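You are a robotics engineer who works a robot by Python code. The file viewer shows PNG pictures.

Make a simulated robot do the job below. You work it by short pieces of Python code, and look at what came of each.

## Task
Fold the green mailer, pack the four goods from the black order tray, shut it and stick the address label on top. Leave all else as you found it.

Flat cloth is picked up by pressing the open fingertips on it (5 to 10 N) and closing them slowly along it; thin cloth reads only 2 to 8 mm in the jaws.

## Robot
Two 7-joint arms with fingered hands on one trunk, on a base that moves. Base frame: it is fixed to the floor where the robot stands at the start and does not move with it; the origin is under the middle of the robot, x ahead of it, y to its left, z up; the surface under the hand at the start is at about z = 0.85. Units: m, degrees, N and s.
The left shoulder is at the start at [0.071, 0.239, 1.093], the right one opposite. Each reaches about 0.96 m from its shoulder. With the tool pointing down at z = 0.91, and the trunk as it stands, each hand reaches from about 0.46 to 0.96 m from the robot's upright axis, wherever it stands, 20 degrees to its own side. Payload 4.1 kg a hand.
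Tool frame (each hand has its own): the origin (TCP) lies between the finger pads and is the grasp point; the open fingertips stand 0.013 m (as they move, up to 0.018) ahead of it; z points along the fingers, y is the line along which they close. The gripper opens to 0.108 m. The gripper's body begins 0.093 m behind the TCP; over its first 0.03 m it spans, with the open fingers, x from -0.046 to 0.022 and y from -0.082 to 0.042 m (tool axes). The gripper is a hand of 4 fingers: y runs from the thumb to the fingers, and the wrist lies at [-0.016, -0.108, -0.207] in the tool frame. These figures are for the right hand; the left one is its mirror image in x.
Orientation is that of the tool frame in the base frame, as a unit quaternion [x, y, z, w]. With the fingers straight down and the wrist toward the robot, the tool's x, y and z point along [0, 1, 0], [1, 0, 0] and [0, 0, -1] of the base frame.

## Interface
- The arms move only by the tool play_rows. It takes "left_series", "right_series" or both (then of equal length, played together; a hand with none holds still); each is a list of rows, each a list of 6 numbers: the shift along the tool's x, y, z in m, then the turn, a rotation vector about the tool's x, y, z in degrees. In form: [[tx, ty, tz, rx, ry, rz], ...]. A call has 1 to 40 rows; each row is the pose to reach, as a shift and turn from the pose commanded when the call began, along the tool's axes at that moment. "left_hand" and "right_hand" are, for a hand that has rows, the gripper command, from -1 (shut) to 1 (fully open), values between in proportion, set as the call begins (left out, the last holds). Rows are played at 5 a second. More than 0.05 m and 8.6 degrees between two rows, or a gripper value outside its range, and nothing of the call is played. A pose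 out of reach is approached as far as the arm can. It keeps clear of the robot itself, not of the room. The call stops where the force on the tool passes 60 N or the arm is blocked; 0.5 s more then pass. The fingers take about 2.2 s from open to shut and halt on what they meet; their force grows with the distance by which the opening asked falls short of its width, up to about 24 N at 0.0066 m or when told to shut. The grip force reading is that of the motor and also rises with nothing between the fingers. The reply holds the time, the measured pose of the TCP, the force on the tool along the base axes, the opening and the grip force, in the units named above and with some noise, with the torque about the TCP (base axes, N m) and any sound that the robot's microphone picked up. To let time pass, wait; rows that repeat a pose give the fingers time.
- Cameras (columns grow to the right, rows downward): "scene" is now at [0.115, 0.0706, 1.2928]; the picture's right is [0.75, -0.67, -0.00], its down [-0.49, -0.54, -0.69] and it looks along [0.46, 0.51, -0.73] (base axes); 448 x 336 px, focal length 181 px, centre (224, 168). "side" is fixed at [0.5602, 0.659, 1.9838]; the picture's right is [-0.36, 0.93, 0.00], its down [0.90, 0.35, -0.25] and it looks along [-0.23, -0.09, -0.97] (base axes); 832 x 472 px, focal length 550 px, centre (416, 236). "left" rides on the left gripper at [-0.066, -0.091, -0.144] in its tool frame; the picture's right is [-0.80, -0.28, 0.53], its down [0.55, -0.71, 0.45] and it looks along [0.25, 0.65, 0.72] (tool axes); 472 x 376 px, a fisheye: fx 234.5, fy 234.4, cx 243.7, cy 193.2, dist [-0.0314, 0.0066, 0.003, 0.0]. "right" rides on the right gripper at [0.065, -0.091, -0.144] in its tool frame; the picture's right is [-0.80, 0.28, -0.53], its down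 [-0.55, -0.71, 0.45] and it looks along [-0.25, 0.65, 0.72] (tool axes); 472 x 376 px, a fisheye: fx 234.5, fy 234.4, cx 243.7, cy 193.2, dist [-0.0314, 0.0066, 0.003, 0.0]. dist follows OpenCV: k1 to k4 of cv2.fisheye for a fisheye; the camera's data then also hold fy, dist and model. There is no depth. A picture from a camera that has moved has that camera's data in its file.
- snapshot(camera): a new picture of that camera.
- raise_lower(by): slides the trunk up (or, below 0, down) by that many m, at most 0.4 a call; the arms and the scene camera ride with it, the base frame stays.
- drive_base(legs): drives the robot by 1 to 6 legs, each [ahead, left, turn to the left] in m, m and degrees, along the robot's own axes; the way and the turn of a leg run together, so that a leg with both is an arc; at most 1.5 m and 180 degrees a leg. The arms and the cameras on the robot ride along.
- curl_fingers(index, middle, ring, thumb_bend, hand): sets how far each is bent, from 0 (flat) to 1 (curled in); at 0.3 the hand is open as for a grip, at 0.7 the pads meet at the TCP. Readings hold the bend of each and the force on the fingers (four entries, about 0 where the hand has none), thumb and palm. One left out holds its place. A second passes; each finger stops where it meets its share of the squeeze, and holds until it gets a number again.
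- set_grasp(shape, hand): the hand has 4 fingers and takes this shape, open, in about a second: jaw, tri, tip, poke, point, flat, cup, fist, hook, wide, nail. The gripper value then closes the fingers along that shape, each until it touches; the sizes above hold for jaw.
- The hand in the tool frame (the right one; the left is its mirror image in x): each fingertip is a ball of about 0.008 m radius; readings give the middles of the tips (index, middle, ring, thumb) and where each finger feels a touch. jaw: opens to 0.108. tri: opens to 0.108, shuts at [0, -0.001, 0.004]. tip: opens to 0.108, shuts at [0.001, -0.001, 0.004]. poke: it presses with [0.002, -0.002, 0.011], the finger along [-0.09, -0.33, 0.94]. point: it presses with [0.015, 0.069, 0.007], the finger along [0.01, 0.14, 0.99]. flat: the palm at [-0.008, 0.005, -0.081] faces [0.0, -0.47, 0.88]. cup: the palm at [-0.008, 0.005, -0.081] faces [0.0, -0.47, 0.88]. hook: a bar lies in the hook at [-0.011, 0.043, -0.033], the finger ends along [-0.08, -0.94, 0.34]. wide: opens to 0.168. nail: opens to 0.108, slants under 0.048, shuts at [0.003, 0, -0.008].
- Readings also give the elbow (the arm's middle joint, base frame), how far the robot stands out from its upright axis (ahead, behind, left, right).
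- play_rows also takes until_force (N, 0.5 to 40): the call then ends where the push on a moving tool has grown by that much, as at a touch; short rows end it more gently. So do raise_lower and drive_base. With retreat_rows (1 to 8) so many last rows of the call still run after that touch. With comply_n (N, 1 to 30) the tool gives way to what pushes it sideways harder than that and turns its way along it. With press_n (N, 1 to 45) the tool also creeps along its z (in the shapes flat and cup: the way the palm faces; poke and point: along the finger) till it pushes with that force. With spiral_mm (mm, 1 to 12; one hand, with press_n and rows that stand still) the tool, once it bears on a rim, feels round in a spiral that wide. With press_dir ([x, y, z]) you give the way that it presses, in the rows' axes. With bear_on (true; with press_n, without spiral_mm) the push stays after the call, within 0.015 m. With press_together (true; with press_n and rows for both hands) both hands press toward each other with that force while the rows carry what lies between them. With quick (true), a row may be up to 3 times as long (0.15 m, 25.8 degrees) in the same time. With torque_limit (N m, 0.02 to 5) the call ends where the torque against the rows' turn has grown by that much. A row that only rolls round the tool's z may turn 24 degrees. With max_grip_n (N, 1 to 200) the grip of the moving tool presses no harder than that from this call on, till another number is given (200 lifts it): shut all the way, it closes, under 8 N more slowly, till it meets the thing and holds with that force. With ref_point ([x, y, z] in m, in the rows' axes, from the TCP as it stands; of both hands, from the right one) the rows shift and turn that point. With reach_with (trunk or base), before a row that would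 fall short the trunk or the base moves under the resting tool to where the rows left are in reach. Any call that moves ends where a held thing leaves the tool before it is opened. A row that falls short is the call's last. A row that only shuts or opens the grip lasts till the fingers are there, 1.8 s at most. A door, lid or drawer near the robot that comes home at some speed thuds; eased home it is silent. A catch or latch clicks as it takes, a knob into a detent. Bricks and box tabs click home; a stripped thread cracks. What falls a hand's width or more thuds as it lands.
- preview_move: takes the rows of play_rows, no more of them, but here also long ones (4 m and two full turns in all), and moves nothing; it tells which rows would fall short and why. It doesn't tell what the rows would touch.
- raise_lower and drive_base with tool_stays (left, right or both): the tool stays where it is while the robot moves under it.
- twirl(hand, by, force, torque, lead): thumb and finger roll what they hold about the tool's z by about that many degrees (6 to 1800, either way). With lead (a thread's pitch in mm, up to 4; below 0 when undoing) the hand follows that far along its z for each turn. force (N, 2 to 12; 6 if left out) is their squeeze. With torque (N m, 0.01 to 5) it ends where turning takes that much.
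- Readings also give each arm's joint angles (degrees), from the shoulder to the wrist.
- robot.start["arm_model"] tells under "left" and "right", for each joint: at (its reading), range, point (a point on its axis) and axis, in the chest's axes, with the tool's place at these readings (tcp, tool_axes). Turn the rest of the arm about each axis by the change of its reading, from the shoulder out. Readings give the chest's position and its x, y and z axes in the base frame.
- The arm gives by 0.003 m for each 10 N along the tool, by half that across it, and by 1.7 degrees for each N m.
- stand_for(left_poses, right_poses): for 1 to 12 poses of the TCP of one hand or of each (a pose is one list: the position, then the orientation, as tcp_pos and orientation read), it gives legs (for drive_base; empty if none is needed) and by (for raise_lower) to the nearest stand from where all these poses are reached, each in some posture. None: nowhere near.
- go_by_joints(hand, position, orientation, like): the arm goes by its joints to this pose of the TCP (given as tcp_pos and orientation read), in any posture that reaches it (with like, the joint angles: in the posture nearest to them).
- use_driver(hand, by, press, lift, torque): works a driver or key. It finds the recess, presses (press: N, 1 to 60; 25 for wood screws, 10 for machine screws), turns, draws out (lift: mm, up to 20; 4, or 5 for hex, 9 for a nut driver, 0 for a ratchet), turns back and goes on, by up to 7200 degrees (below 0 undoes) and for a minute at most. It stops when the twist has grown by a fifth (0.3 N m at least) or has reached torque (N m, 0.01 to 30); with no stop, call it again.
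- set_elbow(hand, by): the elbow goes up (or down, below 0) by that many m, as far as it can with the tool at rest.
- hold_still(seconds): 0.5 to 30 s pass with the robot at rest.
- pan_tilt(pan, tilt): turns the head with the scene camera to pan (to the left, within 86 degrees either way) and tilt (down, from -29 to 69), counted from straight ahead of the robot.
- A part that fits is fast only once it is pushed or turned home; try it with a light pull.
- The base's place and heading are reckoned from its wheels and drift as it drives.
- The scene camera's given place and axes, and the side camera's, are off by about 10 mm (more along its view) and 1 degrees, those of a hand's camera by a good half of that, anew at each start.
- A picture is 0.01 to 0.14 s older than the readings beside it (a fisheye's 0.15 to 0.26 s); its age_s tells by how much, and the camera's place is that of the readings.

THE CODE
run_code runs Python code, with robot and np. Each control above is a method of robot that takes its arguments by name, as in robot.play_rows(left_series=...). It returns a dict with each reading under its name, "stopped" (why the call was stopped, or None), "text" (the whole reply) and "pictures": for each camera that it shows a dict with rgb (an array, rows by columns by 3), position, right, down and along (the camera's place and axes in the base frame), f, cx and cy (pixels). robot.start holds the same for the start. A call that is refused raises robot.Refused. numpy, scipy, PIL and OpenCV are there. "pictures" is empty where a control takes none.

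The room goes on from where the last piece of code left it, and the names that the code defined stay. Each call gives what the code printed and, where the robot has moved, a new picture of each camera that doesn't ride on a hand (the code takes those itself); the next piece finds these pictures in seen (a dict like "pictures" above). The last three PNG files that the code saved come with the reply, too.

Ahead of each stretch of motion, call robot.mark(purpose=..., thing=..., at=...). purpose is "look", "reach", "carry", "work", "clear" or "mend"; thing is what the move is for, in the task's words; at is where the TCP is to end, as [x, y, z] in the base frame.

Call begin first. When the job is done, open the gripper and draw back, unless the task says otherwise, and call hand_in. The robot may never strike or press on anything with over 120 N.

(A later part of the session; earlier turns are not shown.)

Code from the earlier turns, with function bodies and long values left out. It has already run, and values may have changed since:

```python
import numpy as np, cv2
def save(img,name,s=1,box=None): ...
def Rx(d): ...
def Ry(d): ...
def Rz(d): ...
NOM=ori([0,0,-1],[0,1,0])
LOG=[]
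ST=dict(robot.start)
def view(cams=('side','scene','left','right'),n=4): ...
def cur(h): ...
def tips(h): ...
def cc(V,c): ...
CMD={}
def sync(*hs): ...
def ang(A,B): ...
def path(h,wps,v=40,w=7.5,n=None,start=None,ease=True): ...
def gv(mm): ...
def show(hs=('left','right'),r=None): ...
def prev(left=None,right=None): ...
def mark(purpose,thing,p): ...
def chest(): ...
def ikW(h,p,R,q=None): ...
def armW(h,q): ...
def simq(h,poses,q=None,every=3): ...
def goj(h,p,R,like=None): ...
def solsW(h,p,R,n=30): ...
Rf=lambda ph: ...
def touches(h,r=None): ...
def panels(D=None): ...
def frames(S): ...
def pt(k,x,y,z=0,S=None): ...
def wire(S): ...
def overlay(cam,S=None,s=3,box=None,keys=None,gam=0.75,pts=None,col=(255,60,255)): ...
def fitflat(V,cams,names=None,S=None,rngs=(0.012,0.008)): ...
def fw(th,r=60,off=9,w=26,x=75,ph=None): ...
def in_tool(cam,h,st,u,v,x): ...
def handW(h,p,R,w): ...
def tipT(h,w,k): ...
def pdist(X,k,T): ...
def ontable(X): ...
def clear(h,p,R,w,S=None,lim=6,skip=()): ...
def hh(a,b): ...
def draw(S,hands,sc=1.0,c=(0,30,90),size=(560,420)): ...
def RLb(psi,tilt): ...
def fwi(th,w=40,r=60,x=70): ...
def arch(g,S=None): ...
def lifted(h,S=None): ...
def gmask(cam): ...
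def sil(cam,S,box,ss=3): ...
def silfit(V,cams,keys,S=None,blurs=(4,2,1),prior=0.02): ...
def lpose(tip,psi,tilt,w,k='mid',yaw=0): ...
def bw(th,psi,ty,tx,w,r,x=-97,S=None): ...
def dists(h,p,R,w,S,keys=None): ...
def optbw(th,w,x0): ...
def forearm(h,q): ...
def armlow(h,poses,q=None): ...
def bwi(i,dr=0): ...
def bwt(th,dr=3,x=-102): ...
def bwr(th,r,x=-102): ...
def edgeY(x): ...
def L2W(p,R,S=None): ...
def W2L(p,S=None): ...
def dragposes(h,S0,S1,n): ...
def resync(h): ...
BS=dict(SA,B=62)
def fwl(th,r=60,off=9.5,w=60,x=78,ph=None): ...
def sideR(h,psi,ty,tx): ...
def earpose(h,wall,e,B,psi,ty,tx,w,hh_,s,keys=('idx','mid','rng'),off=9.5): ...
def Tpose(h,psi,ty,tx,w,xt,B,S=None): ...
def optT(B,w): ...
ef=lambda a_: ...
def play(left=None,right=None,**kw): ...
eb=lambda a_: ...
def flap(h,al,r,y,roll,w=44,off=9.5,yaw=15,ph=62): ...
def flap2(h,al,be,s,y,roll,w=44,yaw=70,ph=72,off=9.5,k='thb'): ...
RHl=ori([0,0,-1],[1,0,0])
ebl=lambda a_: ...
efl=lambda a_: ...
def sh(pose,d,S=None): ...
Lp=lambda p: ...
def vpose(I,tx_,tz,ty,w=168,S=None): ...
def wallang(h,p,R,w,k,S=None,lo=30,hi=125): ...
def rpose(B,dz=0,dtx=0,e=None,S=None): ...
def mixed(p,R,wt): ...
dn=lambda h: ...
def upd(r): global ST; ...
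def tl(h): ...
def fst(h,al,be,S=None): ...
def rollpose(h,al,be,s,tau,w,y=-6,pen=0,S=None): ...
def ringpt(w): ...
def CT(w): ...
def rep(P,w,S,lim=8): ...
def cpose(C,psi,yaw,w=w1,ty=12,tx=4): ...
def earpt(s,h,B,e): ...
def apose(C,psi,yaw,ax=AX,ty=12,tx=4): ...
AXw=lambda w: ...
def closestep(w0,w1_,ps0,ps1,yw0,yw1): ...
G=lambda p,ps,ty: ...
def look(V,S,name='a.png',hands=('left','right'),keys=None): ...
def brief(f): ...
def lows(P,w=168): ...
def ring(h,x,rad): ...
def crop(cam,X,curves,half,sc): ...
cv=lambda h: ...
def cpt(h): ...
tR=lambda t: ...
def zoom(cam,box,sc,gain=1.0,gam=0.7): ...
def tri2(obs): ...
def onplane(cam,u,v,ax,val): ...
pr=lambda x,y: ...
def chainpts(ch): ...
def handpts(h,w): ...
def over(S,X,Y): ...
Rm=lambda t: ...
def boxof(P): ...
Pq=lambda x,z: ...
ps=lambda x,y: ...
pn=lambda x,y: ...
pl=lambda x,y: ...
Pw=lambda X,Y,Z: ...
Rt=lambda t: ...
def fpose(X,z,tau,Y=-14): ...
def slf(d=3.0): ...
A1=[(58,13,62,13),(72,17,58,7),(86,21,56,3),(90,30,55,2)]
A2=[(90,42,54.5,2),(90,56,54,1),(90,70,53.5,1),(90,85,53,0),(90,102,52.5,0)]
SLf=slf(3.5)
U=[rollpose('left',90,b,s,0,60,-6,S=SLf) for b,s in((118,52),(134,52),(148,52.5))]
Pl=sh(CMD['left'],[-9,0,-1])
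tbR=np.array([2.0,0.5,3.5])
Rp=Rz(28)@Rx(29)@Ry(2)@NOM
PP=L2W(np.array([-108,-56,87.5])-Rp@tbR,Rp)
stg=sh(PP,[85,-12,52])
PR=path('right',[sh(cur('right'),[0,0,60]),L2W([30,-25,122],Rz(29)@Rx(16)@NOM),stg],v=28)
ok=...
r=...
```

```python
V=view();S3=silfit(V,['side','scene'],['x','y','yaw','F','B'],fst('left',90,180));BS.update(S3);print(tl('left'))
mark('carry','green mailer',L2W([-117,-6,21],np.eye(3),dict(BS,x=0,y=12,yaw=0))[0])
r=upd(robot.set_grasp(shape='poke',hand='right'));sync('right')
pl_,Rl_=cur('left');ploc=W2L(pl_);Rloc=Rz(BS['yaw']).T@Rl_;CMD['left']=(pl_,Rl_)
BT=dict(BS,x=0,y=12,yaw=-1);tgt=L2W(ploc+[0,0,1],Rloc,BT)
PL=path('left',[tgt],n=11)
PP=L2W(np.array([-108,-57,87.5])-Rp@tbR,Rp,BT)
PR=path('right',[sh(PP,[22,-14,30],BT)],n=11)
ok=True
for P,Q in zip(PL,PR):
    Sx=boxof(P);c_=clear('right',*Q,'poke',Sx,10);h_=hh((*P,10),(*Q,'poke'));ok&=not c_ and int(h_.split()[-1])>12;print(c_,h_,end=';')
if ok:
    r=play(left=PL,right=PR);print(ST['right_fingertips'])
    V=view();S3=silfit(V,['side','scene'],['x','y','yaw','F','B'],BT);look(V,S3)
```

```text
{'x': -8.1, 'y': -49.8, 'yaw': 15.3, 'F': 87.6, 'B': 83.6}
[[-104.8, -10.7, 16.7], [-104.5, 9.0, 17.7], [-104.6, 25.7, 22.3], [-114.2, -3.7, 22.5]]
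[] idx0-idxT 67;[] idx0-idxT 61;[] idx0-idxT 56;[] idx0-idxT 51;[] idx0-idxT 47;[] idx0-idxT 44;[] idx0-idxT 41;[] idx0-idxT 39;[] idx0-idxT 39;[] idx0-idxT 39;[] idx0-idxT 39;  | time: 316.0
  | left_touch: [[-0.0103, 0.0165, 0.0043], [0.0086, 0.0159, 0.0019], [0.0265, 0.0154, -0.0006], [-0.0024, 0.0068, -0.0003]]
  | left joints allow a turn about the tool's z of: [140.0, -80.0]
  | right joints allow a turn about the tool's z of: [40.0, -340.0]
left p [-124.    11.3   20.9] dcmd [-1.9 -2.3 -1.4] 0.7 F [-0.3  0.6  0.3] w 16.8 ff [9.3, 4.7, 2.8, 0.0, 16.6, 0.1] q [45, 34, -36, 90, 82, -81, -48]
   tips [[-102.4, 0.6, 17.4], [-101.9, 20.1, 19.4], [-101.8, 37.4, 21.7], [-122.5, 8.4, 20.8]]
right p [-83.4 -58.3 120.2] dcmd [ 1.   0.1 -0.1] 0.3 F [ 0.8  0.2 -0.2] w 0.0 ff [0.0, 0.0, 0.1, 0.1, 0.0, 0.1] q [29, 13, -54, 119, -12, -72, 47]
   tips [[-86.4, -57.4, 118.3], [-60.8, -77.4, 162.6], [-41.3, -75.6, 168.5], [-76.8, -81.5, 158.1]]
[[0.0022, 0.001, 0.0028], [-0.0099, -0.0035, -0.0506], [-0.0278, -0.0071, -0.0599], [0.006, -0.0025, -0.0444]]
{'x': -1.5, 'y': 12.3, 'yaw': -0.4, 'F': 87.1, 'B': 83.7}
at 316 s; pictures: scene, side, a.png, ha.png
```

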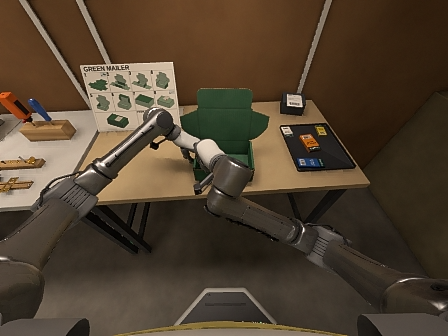

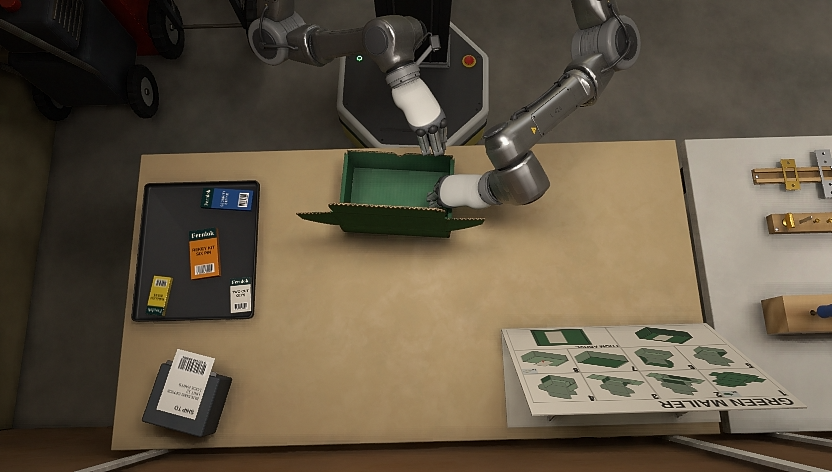

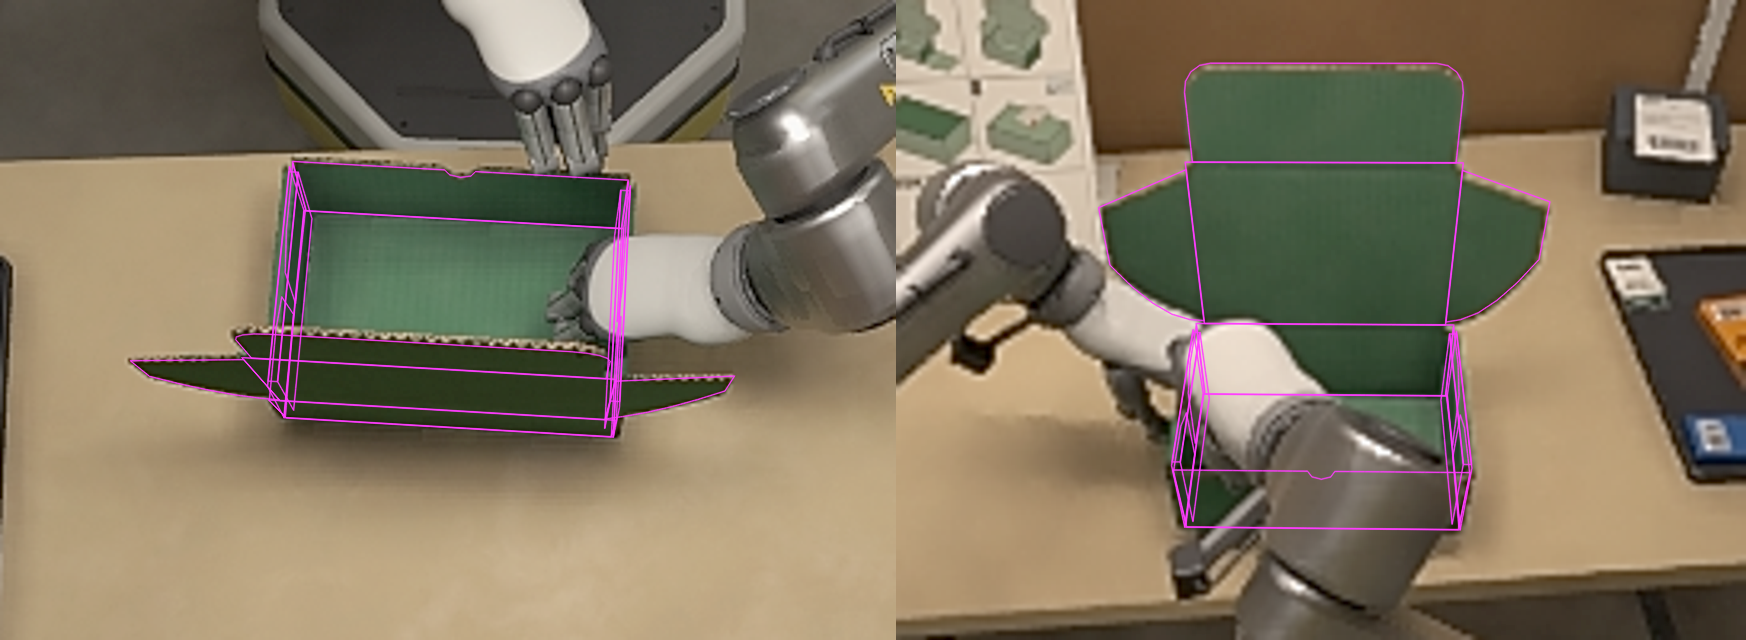

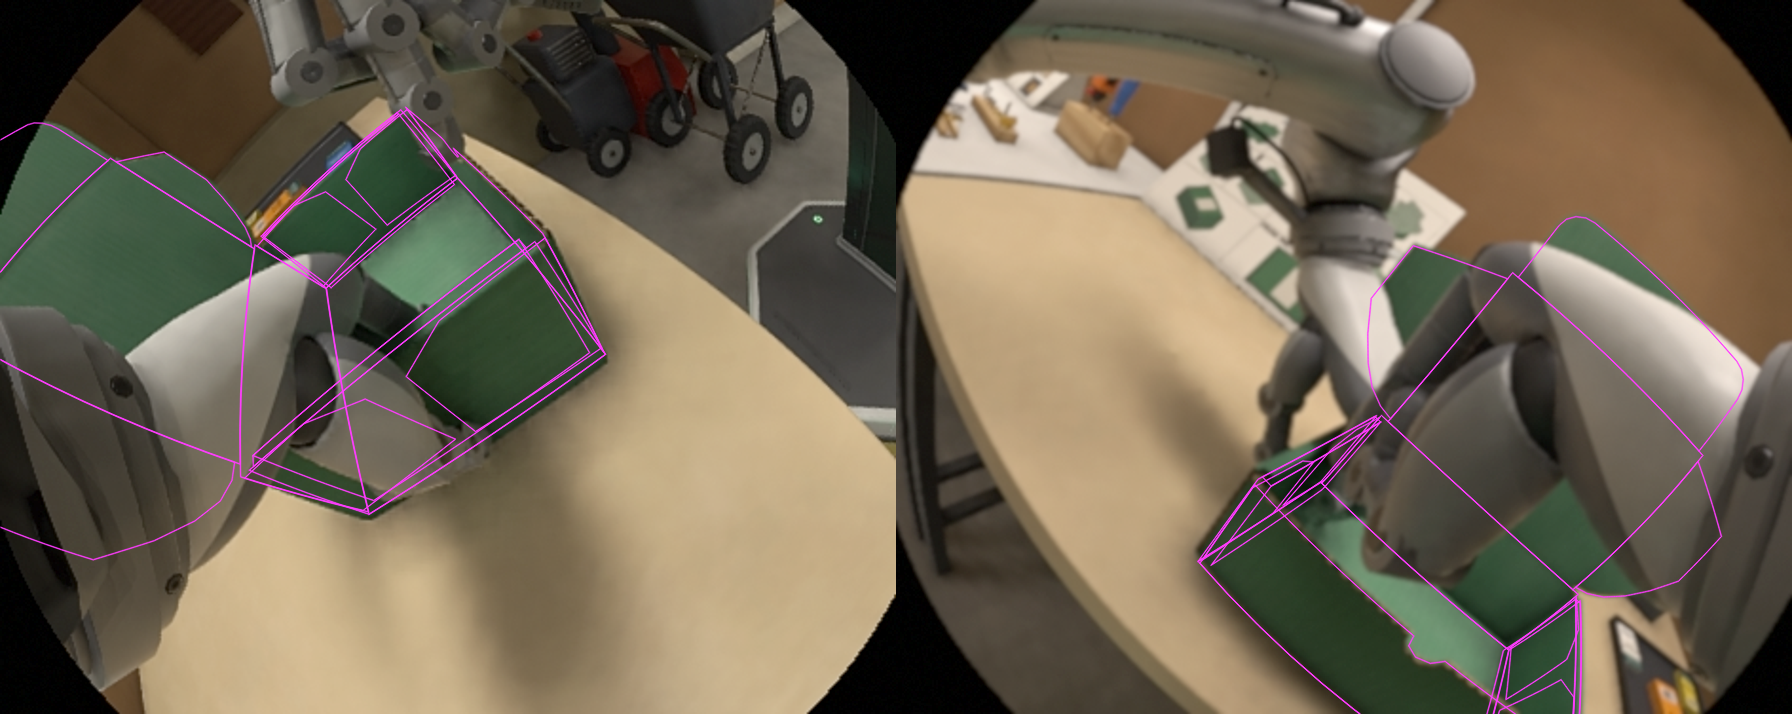

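```python
BS.update(S3);BS.update(F=85,B=84);print(tl('left'))
cl,cr=cc(V,'left'),cc(V,'right')
save(np.hstack([zoom(cl,(210,110,330,230),7,1.5),zoom(cr,(150,210,270,330),7,1.5)]),'z.png')
```

```text
[[-106.5, -12.9, 16.6], [-106.2, 6.1, 19.0], [-106.0, 24.0, 21.5], [-115.9, -4.6, 21.2]]
at 316 s; pictures: z.png
```

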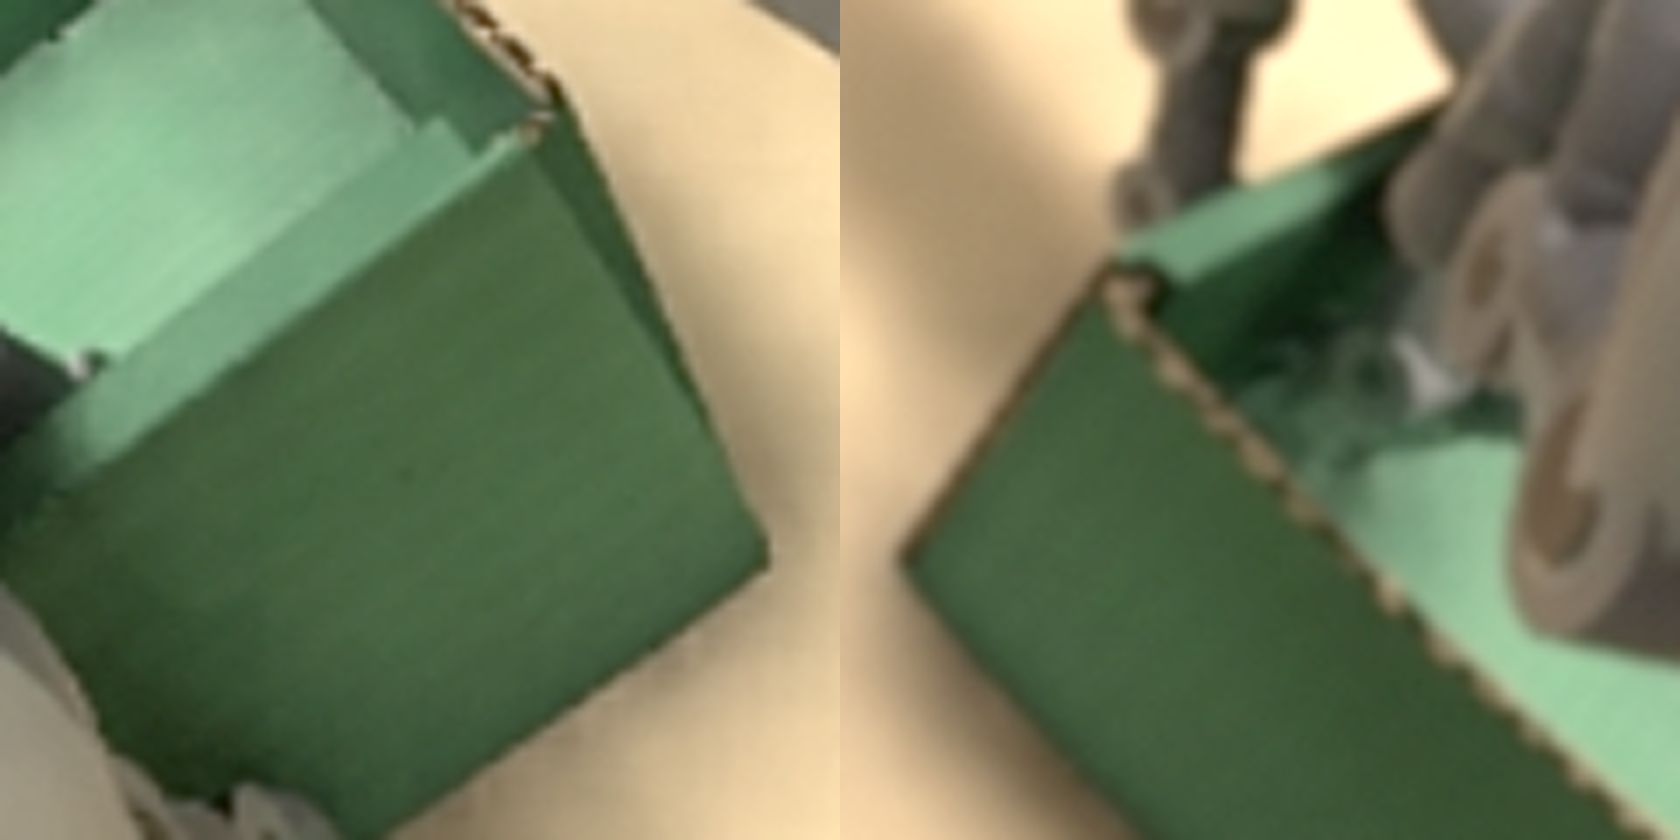

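```python
import inspect
print(BS)
print(cur('left'),cur('right'))
print(tbR,Rp)
```

```text
{'x': -1.5, 'y': 12.3, 'yaw': -0.4, 'z': 0, 'pitch': 0, 'roll': 0, 'F': 85, 'B': 84, 'L': 0.5, 'T': 0.0, 'eFr': 90, 'eBr': 90, 'wr': 0.0, 'or': 90, 'sr': 90.0, 'ir': 90.0, 'eFl': 90, 'eBl': 90, 'wl': 9.5, 'ol': 90, 'sl': 90.0, 'il': 90.0}
(array([-124.03744533,   11.26646466,   20.9       ]), array([[ 0.05029967,  0.99873417,  0.        ],
       [ 0.99873417, -0.05029967,  0.        ],
       [ 0.        ,  0.        , -1.        ]])) (array([-83.40472572, -58.33728594, 120.2       ]), array([[-0.88301728, -0.39949303, -0.2463449 ],
       [-0.46855475,  0.78070664,  0.41346534],
       [ 0.02714657,  0.48052311, -0.87656181]]))
[2.  0.5 3.5] [[-0.87446645 -0.41060908 -0.25828011]
 [-0.4841247   0.77224337  0.4114164 ]
 [ 0.03052379  0.48480962 -0.87408691]]
at 316 s; pictures: none, as the robot has not moved
```

```python
pl,Rl=cur('left')
for yy in (-60,-57,-52,-45):
    for zz in (87.5,81):
        PP=L2W(np.array([-109.5,yy,zz])-Rp@tbR,Rp)
        print(yy,zz,hh((pl,Rl,8),(PP[0],PP[1],'poke')),clear('right',PP[0],PP[1],'poke'))
V=view();look(V,BS)
PP=L2W(np.array([-109.5,-57,87.5])-Rp@tbR,Rp)
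save(draw(BS,[('left',pl,Rl,8),('right',PP[0],PP[1],'poke')],1.2,(-80,0,120)),'d.png')
show()
```

```text
-60 87.5 palm00-mid0 12 ['F:thbT 5', 'eFl:idxT 2', 'ol:idxT -0', 'sl:idxT -0', 'il:idxT 2']
-60 81 palm00-mid0 9 ['F:thbT -0', 'eFl:idxT -4', 'ol:idxT -7', 'sl:idxT -7', 'il:idxT -3']
-57 87.5 palm00-mid0 9 ['F:thbT 4', 'eFl:idxT 2', 'ol:idxT -0', 'sl:idxT -0', 'il:idxT 2']
-57 81 palm00-mid0 6 ['F:thbT -2', 'eFl:idxT -4', 'ol:idxT -7', 'sl:idxT -7', 'il:idxT -3']
-52 87.5 palm00-mid0 5 ['F:thb2 4', 'eFl:idxT 2', 'ol:idxT -0', 'sl:idxT -0', 'il:idxT 2']
-52 81 palm00-mid0 2 ['F:thb2 -2', 'eFl:idxT -4', 'ol:idxT -7', 'sl:idxT -7', 'il:idxT -3']
-45 87.5 palm00-mid0 -1 ['F:thb2 4', 'eFl:idxT 2', 'ol:idxT -0', 'sl:idxT -0', 'il:idxT 2']
-45 81 palm00-mid0 -4 ['F:thb2 -3', 'eFl:idxT -4', 'ol:idxT -7', 'sl:idxT -7', 'il:idxT -3']
left p [-124.    11.3   20.9] dcmd [0. 0. 0.] 0.0 F [-0.3  0.6  0.3] w 16.8 ff [9.3, 4.7, 2.8, 0.0, 16.6, 0.1] q [45, 34, -36, 90, 82, -81, -48]
   tips [[-102.4, 0.6, 17.4], [-101.9, 20.1, 19.4], [-101.8, 37.4, 21.7], [-122.5, 8.4, 20.8]]
right p [-83.4 -58.3 120.2] dcmd [0. 0. 0.] 0.0 F [ 0.8  0.2 -0.2] w 0.0 ff [0.0, 0.0, 0.1, 0.1, 0.0, 0.1] q [29, 13, -54, 119, -12, -72, 47]
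   tips [[-86.4, -57.4, 118.3], [-60.8, -77.4, 162.6], [-41.3, -75.6, 168.5], [-76.8, -81.5, 158.1]]
at 316 s; pictures: a.png, ha.png, d.png
```

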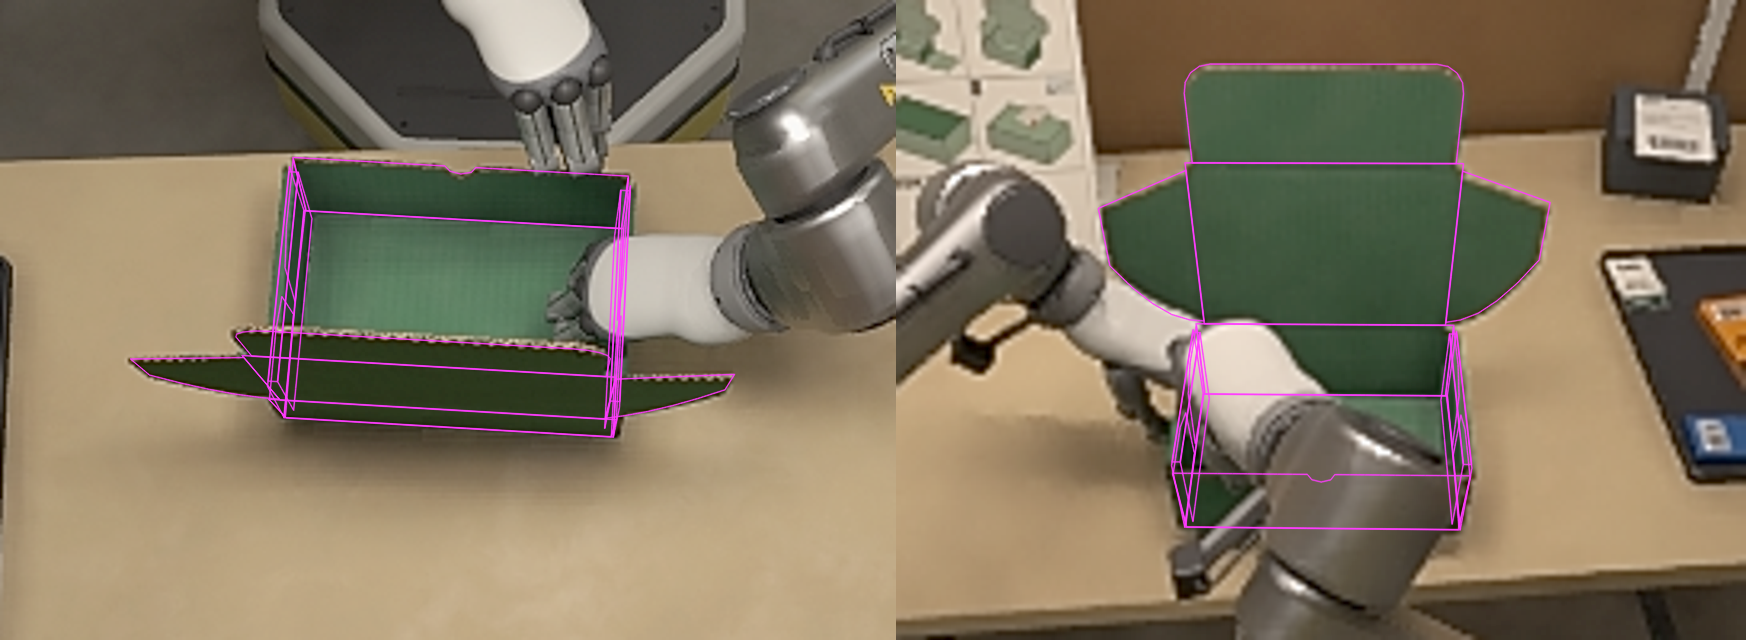

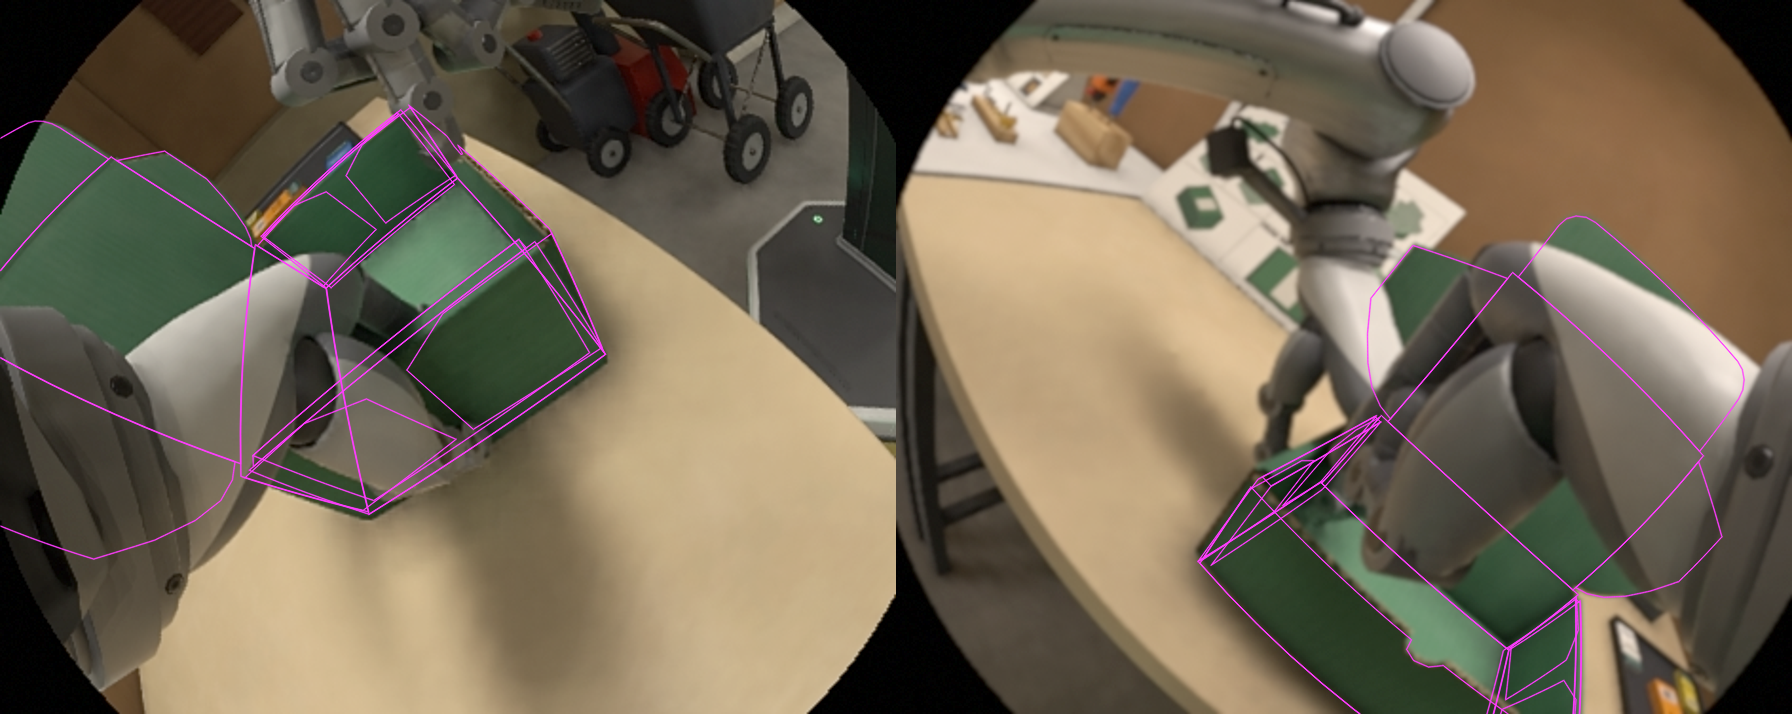

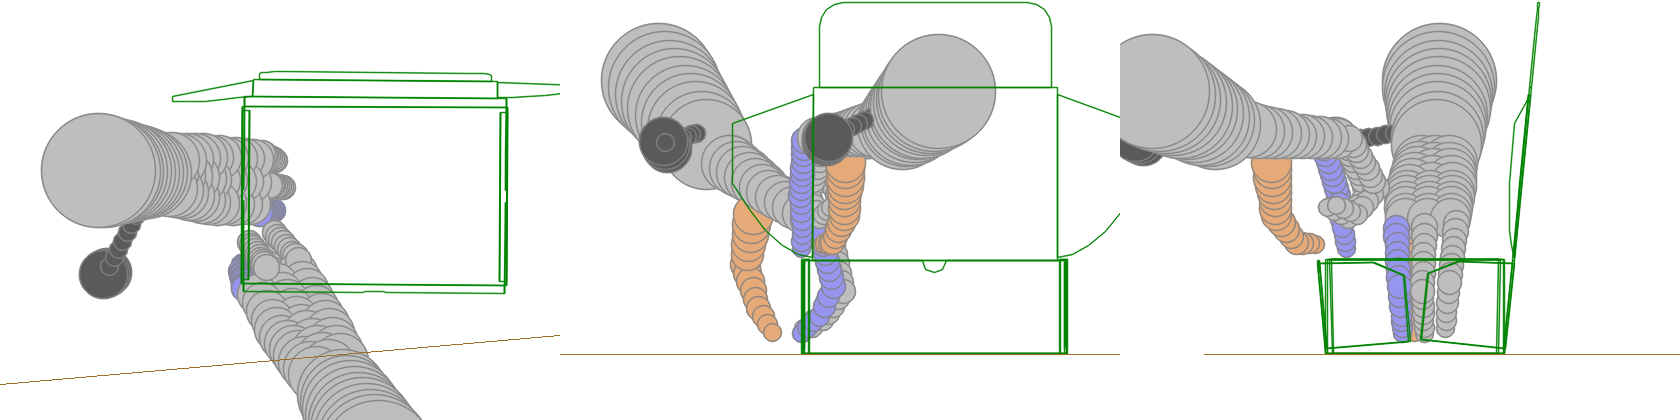

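```python
PP=L2W(np.array([-109.8,-57,87.5])-Rp@tbR,Rp)
A=sh(PP,[0,0,12]);B=sh(PP,[0,0,2.0])
mark('reach','left side wall of the mailer',PP[0])
r=play(right=path('right',[A,B],v=14));show(r=r)
print(W2L(tips('right')[0],BS))
```

```text
| time: 317.5
  | left_touch: [[-0.0092, 0.017, 0.0037], [0.009, 0.016, 0.0021], [0.0254, 0.0147, -0.0013], [-0.0032, 0.0072, 0.0]]
  | right joints allow a turn about the tool's z of: [40.0, -190.0]
right p [-110.6  -43.4   91.6] dcmd [-1.8  1.4 -0.7] 0.3 F [-0.7  1.  -0.1] w 0.0 ff [0.0, 0.0, 0.0, 0.0, 0.0, 0.0] q [31, 13, -58, 112, -14, -66, 53]
   tips [[-112.9, -43.2, 89.3], [-87.4, -62.2, 133.8], [-67.9, -60.3, 139.5], [-103.4, -66.5, 129.4]]
  | time: 317.5
  | left_touch: [[-0.0092, 0.017, 0.0037], [0.009, 0.016, 0.0021], [0.0254, 0.0147, -0.0013], [-0.0032, 0.0072, 0.0]]
  | right joints allow a turn about the tool's z of: [40.0, -190.0]
left p [-124.1   11.6   21. ] dcmd [-0.1  0.3  0.1] 0.1 F [ 0.4 -0.1  0.2] w 16.9 ff [9.0, 5.0, 2.5, 0.0, 16.7, 0.0] q [45, 34, -36, 90, 82, -81, -48]
   tips [[-102.5, 1.0, 17.5], [-102.9, 19.6, 18.9], [-101.9, 37.8, 21.8], [-122.6, 8.7, 20.9]]
right p [-110.6  -43.4   91.6] dcmd [0. 0. 0.] 0.0 F [-0.7  1.  -0.1] w 0.0 ff [0.0, 0.0, 0.0, 0.0, 0.0, 0.0] q [31, 13, -58, 112, -14, -66, 53]
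   tips [[-112.9, -43.2, 89.3], [-87.4, -62.2, 133.8], [-67.9, -60.3, 139.5], [-103.4, -66.5, 129.4]]
[-111.02390799  -56.24684531   89.3043781 ]
at 318 s; pictures: scene, side
```

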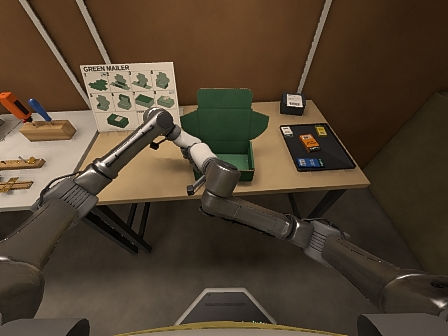

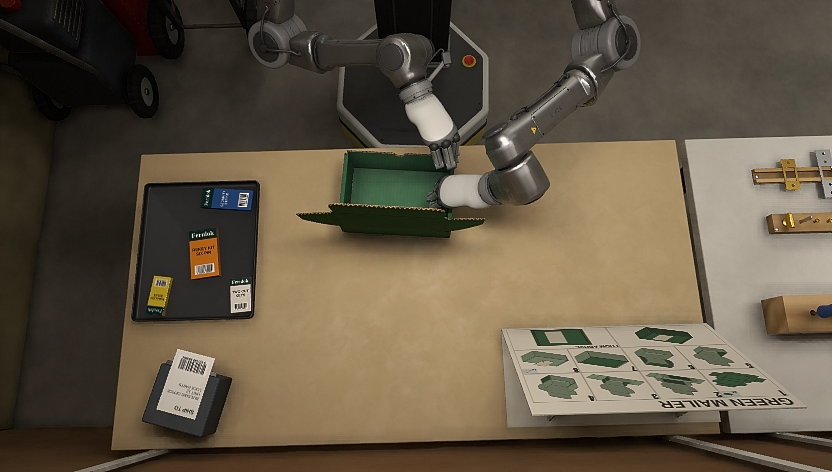

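```python
P0=sh(CMD['right'],[0.6,0,-1.5])
Q=sh(P0,[0,0,-7])
mark('work','left side wall of the mailer (press tabs into slots)',Q[0])
r=play(right=[P0,sh(P0,[0,0,-2.5]),Q]+[Q]*5,press_n=25,press_dir=dn('right'));show(r=r)
print(W2L(tips('right')[0],BS))
```

```text
| time: 319.6
  | left_touch: [[-0.0099, 0.016, 0.004], [0.0094, 0.015, 0.002], [0.0264, 0.0146, -0.0015], [-0.002, 0.0062, 0.0009]]
  | right_touch: [[-0.0016, 0.0042, 0.0098], -, -, -]
  | right joints allow a turn about the tool's z of: [40.0, -190.0]
right p [-110.7  -45.1   84.6] dcmd [ 0.8 -1.2  6.5] 0.0 F [-0.1  0.9 25. ] w 0.0 ff [24.5, 0.1, 0.0, 0.0, 0.0, 0.1] q [30, 13, -58, 111, -16, -64, 53]
   tips [[-114.8, -41.4, 83.1], [-87.0, -64.7, 126.2], [-67.4, -62.9, 131.7], [-103.0, -68.9, 121.9]]
  | time: 319.6
  | left_touch: [[-0.0099, 0.016, 0.004], [0.0094, 0.015, 0.002], [0.0264, 0.0146, -0.0015], [-0.002, 0.0062, 0.0009]]
  | right_touch: [[-0.0016, 0.0042, 0.0098], -, -, -]
  | right joints allow a turn about the tool's z of: [40.0, -190.0]
left p [-123.6   12.5   20.7] dcmd [ 0.4  1.2 -0.2] 0.6 F [1.7 3.6 0.3] w 15.7 ff [8.0, 4.9, 2.2, 0.0, 14.2, 0.0] q [45, 34, -36, 90, 82, -81, -49]
   tips [[-103.1, 1.4, 16.2], [-103.3, 20.3, 18.4], [-102.0, 38.1, 23.1], [-122.4, 10.1, 19.6]]
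right p [-110.7  -45.1   84.6] dcmd [ 0.8 -1.2  6.5] 0.0 F [-0.1  0.9 25. ] w 0.0 ff [24.5, 0.1, 0.0, 0.0, 0.0, 0.1] q [30, 13, -58, 111, -16, -64, 53]
   tips [[-114.8, -41.4, 83.1], [-87.0, -64.7, 126.2], [-67.4, -62.9, 131.7], [-103.0, -68.9, 121.9]]
[-112.89492758  -54.49725221   83.07655789]
at 320 s; pictures: scene, side
```

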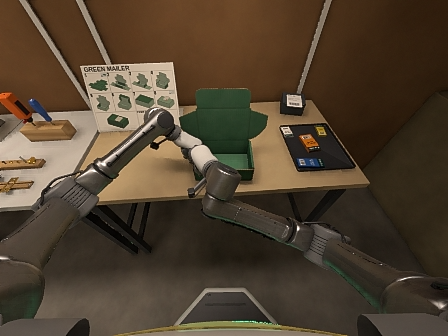

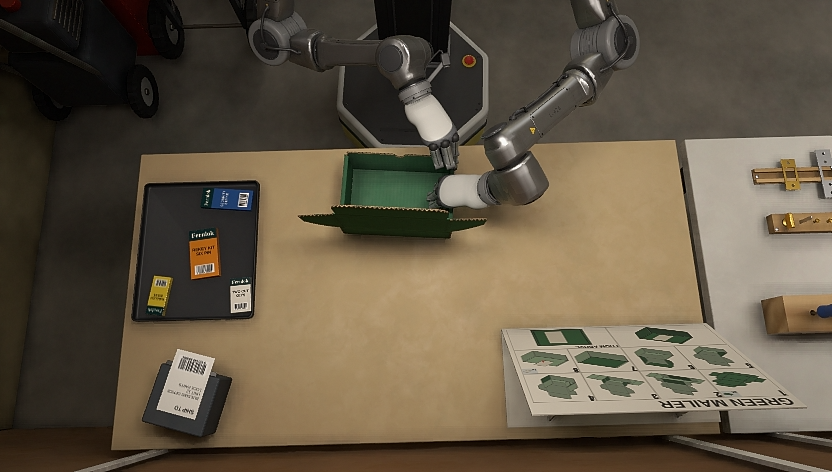

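```python
print(r['text'])
print(type(LOG),len(LOG))
idx=[i for i,x in enumerate(LOG) if 'heard' in str(x.get('text','') if isinstance(x,dict) else x)]
print(idx)
for i in idx[-1:]:
    for j in (i-2,i-1,i):
        x=LOG[j];print('----',j);print(x['text'] if isinstance(x,dict) and 'text' in x else x)
V=view();look(V,BS)
```

```text
time: 319.6
left_tcp_pos: [0.1992, 0.6022, 0.8731]
left_orientation: [0.992, 0.127, 0.002, -0.002]
left_force: [3.9, -0.5, 0.3]
left_mean force: [3.86, 0.9, 0.02]
left_moment: [0.05, 0.03, 0.03]
left_grip_width: 0.0157
left_finger_force: 23.4
left_shape: jaw
left_bend: [0.6, 0.62, 0.63, 0.73]
left_finger forces: [8.0, 4.9, 2.2, 0.0, 14.2, 0.0]
left_fingertips: [[-0.0099, 0.0212, 0.0044], [0.009, 0.0199, 0.0023], [0.0268, 0.0201, -0.0023], [-0.0023, 0.0014, 0.0011]]
left_touch: [[-0.0099, 0.016, 0.004], [0.0094, 0.015, 0.002], [0.0264, 0.0146, -0.0015], [-0.002, 0.0062, 0.0009]]
left_joint angles: [45.0, 33.6, -36.3, 89.7, 81.8, -80.7, -49.0]
left_elbow: [-0.152, 0.7735, 1.0412]
right_tcp_pos: [0.1484, 0.5721, 0.937]
right_orientation: [0.362, 0.895, 0.249, 0.081]
right_force: [0.8, 0.4, 25.0]
right_mean force: [-2.59, -1.64, 25.07]
right_moment: [0.17, -0.15, -0.01]
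right_grip_width: 0.0
right_finger_force: 0.1
right_shape: poke
right_bend: [0.69, 0.93, 0.95, 1.0]
right_finger forces: [24.5, 0.1, 0.0, 0.0, 0.0, 0.1]
right_fingertips: [[0.0018, 0.0037, 0.004], [-0.0099, -0.0035, -0.0506], [-0.0278, -0.0071, -0.0599], [0.006, -0.0025, -0.0444]]
right_touch: [[-0.0016, 0.0042, 0.0098], -, -, -]
right_joint angles: [30.0, 12.9, -58.3, 110.8, -15.7, -63.8, 53.3]
right_elbow: [-0.0059, 0.1058, 0.9242]
right joints allow a turn about the tool's z of: [40.0, -190.0]
trunk travel left (down, up): [-0.751, 0.189]
robot x, y, heading: [-0.3637, 0.2775, 19.1]
stands out: [0.717, 0.289, 0.481, 0.352]
chest position: [-0.3639, 0.2789, 1.2441]
chest axes: [[0.9442, 0.3293, -0.0025], [-0.3293, 0.9442, -0.0003], [0.0023, 0.0011, 1.0]]
head pan, tilt: [0.0, 50.0]
<class 'list'> 128
[104]
---- 102
time: 256.8
left_tcp_pos: [0.0589, 0.7671, 0.9484]
left_orientation: [0.497, 0.671, -0.326, 0.443]
left_force: [-0.3, -0.1, 0.8]
left_moment: [0.01, 0.0, -0.01]
left_grip_width: 0.0
left_finger_force: 0.0
left_shape: poke
left_bend: [0.66, 0.9, 0.92, 1.0]
left_finger forces: [0.0, 0.0, 0.1, 0.0, 0.0, 0.1]
left_fingertips: [[-0.0018, 0.0066, 0.0043], [0.01, -0.0031, -0.0457], [0.0263, -0.0084, -0.0536], [-0.007, 0.0004, -0.0414]]
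left_joint angles: [9.5, 21.1, 26.7, 107.6, 81.5, -85.2, 24.0]
left_elbow: [-0.3388, 0.6967, 0.9019]
right_tcp_pos: [0.1519, 0.4917, 0.8649]
right_orientation: [-0.137, 0.991, 0.003, 0.0]
right_force: [2.0, -3.6, 16.6]
right_moment: [0.05, 0.06, 0.07]
right_grip_width: 0.0151
right_finger_force: 24.1
right_shape: jaw
right_bend: [0.68, 0.67, 0.66, 0.68]
right_finger forces: [12.3, 4.2, 3.0, 0.0, 22.6, 0.0]
right_fingertips: [[0.0084, 0.0136, 0.0022], [-0.0096, 0.0147, 0.0021], [-0.0271, 0.0155, -0.0004], [0.0022, -0.0067, 0.0004]]
right_touch: [[0.0089, 0.0093, 0.0028], [-0.0107, 0.0096, 0.0021], [-0.027, 0.0094, -0.0014], [0.003, 0.0005, 0.0009]]
right_joint angles: [46.7, 29.1, -54.3, 105.1, 66.4, -66.1, -16.7]
right_elbow: [0.1039, 0.0611, 1.0318]
trunk travel left (down, up): [-0.751, 0.189]
robot x, y, heading: [-0.3637, 0.2775, 19.1]
stands out: [0.618, 0.289, 0.581, 0.434]
chest position: [-0.3646, 0.2805, 1.2445]
chest axes: [[0.9442, 0.3293, -0.0021], [-0.3293, 0.9442, -0.0004], [0.0019, 0.001, 1.0]]
head pan, tilt: [0.0, 50.0]
---- 103
time: 259.8
left_tcp_pos: [0.0981, 0.4862, 0.9456]
left_orientation: [0.755, 0.608, 0.142, 0.202]
left_force: [-0.3, -0.3, 0.0]
left_moment: [-0.02, 0.0, 0.0]
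left_grip_width: 0.0
left_finger_force: 0.1
left_shape: poke
left_bend: [0.71, 0.93, 0.95, 1.0]
left_finger forces: [0.0, 0.0, 0.0, 0.1, 0.0, 0.0]
left_fingertips: [[-0.0027, 0.0008, 0.0032], [0.0094, -0.0041, -0.0513], [0.0274, -0.0065, -0.0586], [-0.0063, -0.0033, -0.044]]
left_joint angles: [3.9, 12.6, -34.7, 136.5, 2.6, -66.8, 13.6]
left_elbow: [-0.3486, 0.6056, 0.8702]
right_tcp_pos: [0.152, 0.4915, 0.8649]
right_orientation: [-0.137, 0.991, 0.003, -0.001]
right_force: [-0.5, -3.6, 16.0]
right_moment: [0.09, 0.08, 0.07]
right_grip_width: 0.0147
right_finger_force: 23.9
right_shape: jaw
right_bend: [0.68, 0.66, 0.65, 0.68]
right_finger forces: [14.2, 4.0, 2.8, 0.1, 21.6, 0.0]
right_fingertips: [[0.0084, 0.0136, 0.0022], [-0.0096, 0.0147, 0.0021], [-0.0271, 0.0155, -0.0004], [0.0022, -0.0052, 0.0012]]
right_touch: [[0.0087, 0.0098, 0.0037], [-0.0099, 0.0094, 0.002], [-0.0275, 0.0088, 0.0001], [0.0016, 0.0, 0.0009]]
right_joint angles: [46.8, 29.0, -54.3, 104.9, 66.5, -66.1, -16.8]
right_elbow: [0.109, 0.0603, 1.031]
left joints allow a turn about the tool's z of: [310.0, -30.0]
trunk travel left (down, up): [-0.751, 0.189]
robot x, y, heading: [-0.3637, 0.2774, 19.1]
stands out: [0.618, 0.289, 0.383, 0.434]
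chest position: [-0.3647, 0.2764, 1.2428]
chest axes: [[0.9442, 0.3293, -0.0016], [-0.3293, 0.9442, 0.0005], [0.0017, 0.0, 1.0]]
head pan, tilt: [0.0, 50.0]
---- 104
time: 261.9
left_tcp_pos: [0.1008, 0.4877, 0.9397]
left_orientation: [0.753, 0.606, 0.148, 0.209]
left_force: [-3.9, -2.2, 24.8]
left_mean force: [-5.32, -1.33, 25.13]
left_moment: [-0.03, -0.11, -0.04]
left_grip_width: 0.0
left_finger_force: 0.1
left_shape: poke
left_bend: [0.71, 0.93, 0.95, 1.0]
left_finger forces: [25.1, 0.0, 0.0, 0.1, 0.0, 0.1]
left_fingertips: [[-0.0022, 0.0011, 0.0039], [0.0094, -0.0041, -0.0513], [0.0274, -0.0065, -0.0586], [-0.0063, -0.0033, -0.044]]
left_touch: [[-0.0004, 0.002, 0.0087], -, -, -]
left_joint angles: [3.1, 12.9, -34.4, 135.1, 2.8, -63.5, 13.1]
left_elbow: [-0.3575, 0.6067, 0.8707]
right_tcp_pos: [0.1521, 0.4913, 0.8649]
right_orientation: [-0.136, 0.991, 0.003, -0.001]
right_force: [3.0, -1.4, 14.5]
right_mean force: [2.93, -1.54, 14.45]
right_moment: [0.05, 0.16, 0.05]
right_grip_width: 0.014
right_finger_force: 23.9
right_shape: jaw
right_bend: [0.67, 0.66, 0.65, 0.73]
right_finger forces: [23.5, 5.0, 2.8, 0.1, 21.4, 0.0]
right_fingertips: [[0.0084, 0.0136, 0.0022], [-0.0103, 0.0153, 0.0031], [-0.0271, 0.0155, -0.0004], [0.0022, -0.0052, 0.0012]]
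right_touch: [[0.0091, 0.0113, 0.0057], [-0.0114, 0.0095, 0.0031], [-0.0279, 0.0097, -0.0002], [0.0024, 0.0001, 0.0007]]
right_joint angles: [46.9, 28.9, -54.3, 104.3, 66.8, -66.0, -17.1]
right_elbow: [0.1051, 0.061, 1.0335]
left joints allow a turn about the tool's z of: [310.0, -30.0]
trunk travel left (down, up): [-0.751, 0.189]
robot x, y, heading: [-0.3637, 0.2775, 19.1]
stands out: [0.618, 0.289, 0.384, 0.433]
chest position: [-0.366, 0.2777, 1.2443]
chest axes: [[0.9442, 0.3293, 0.0006], [-0.3293, 0.9442, 0.0006], [-0.0004, -0.0008, 1.0]]
head pan, tilt: [0.0, 50.0]
heard: click, click
at 320 s; pictures: a.png, ha.png
```

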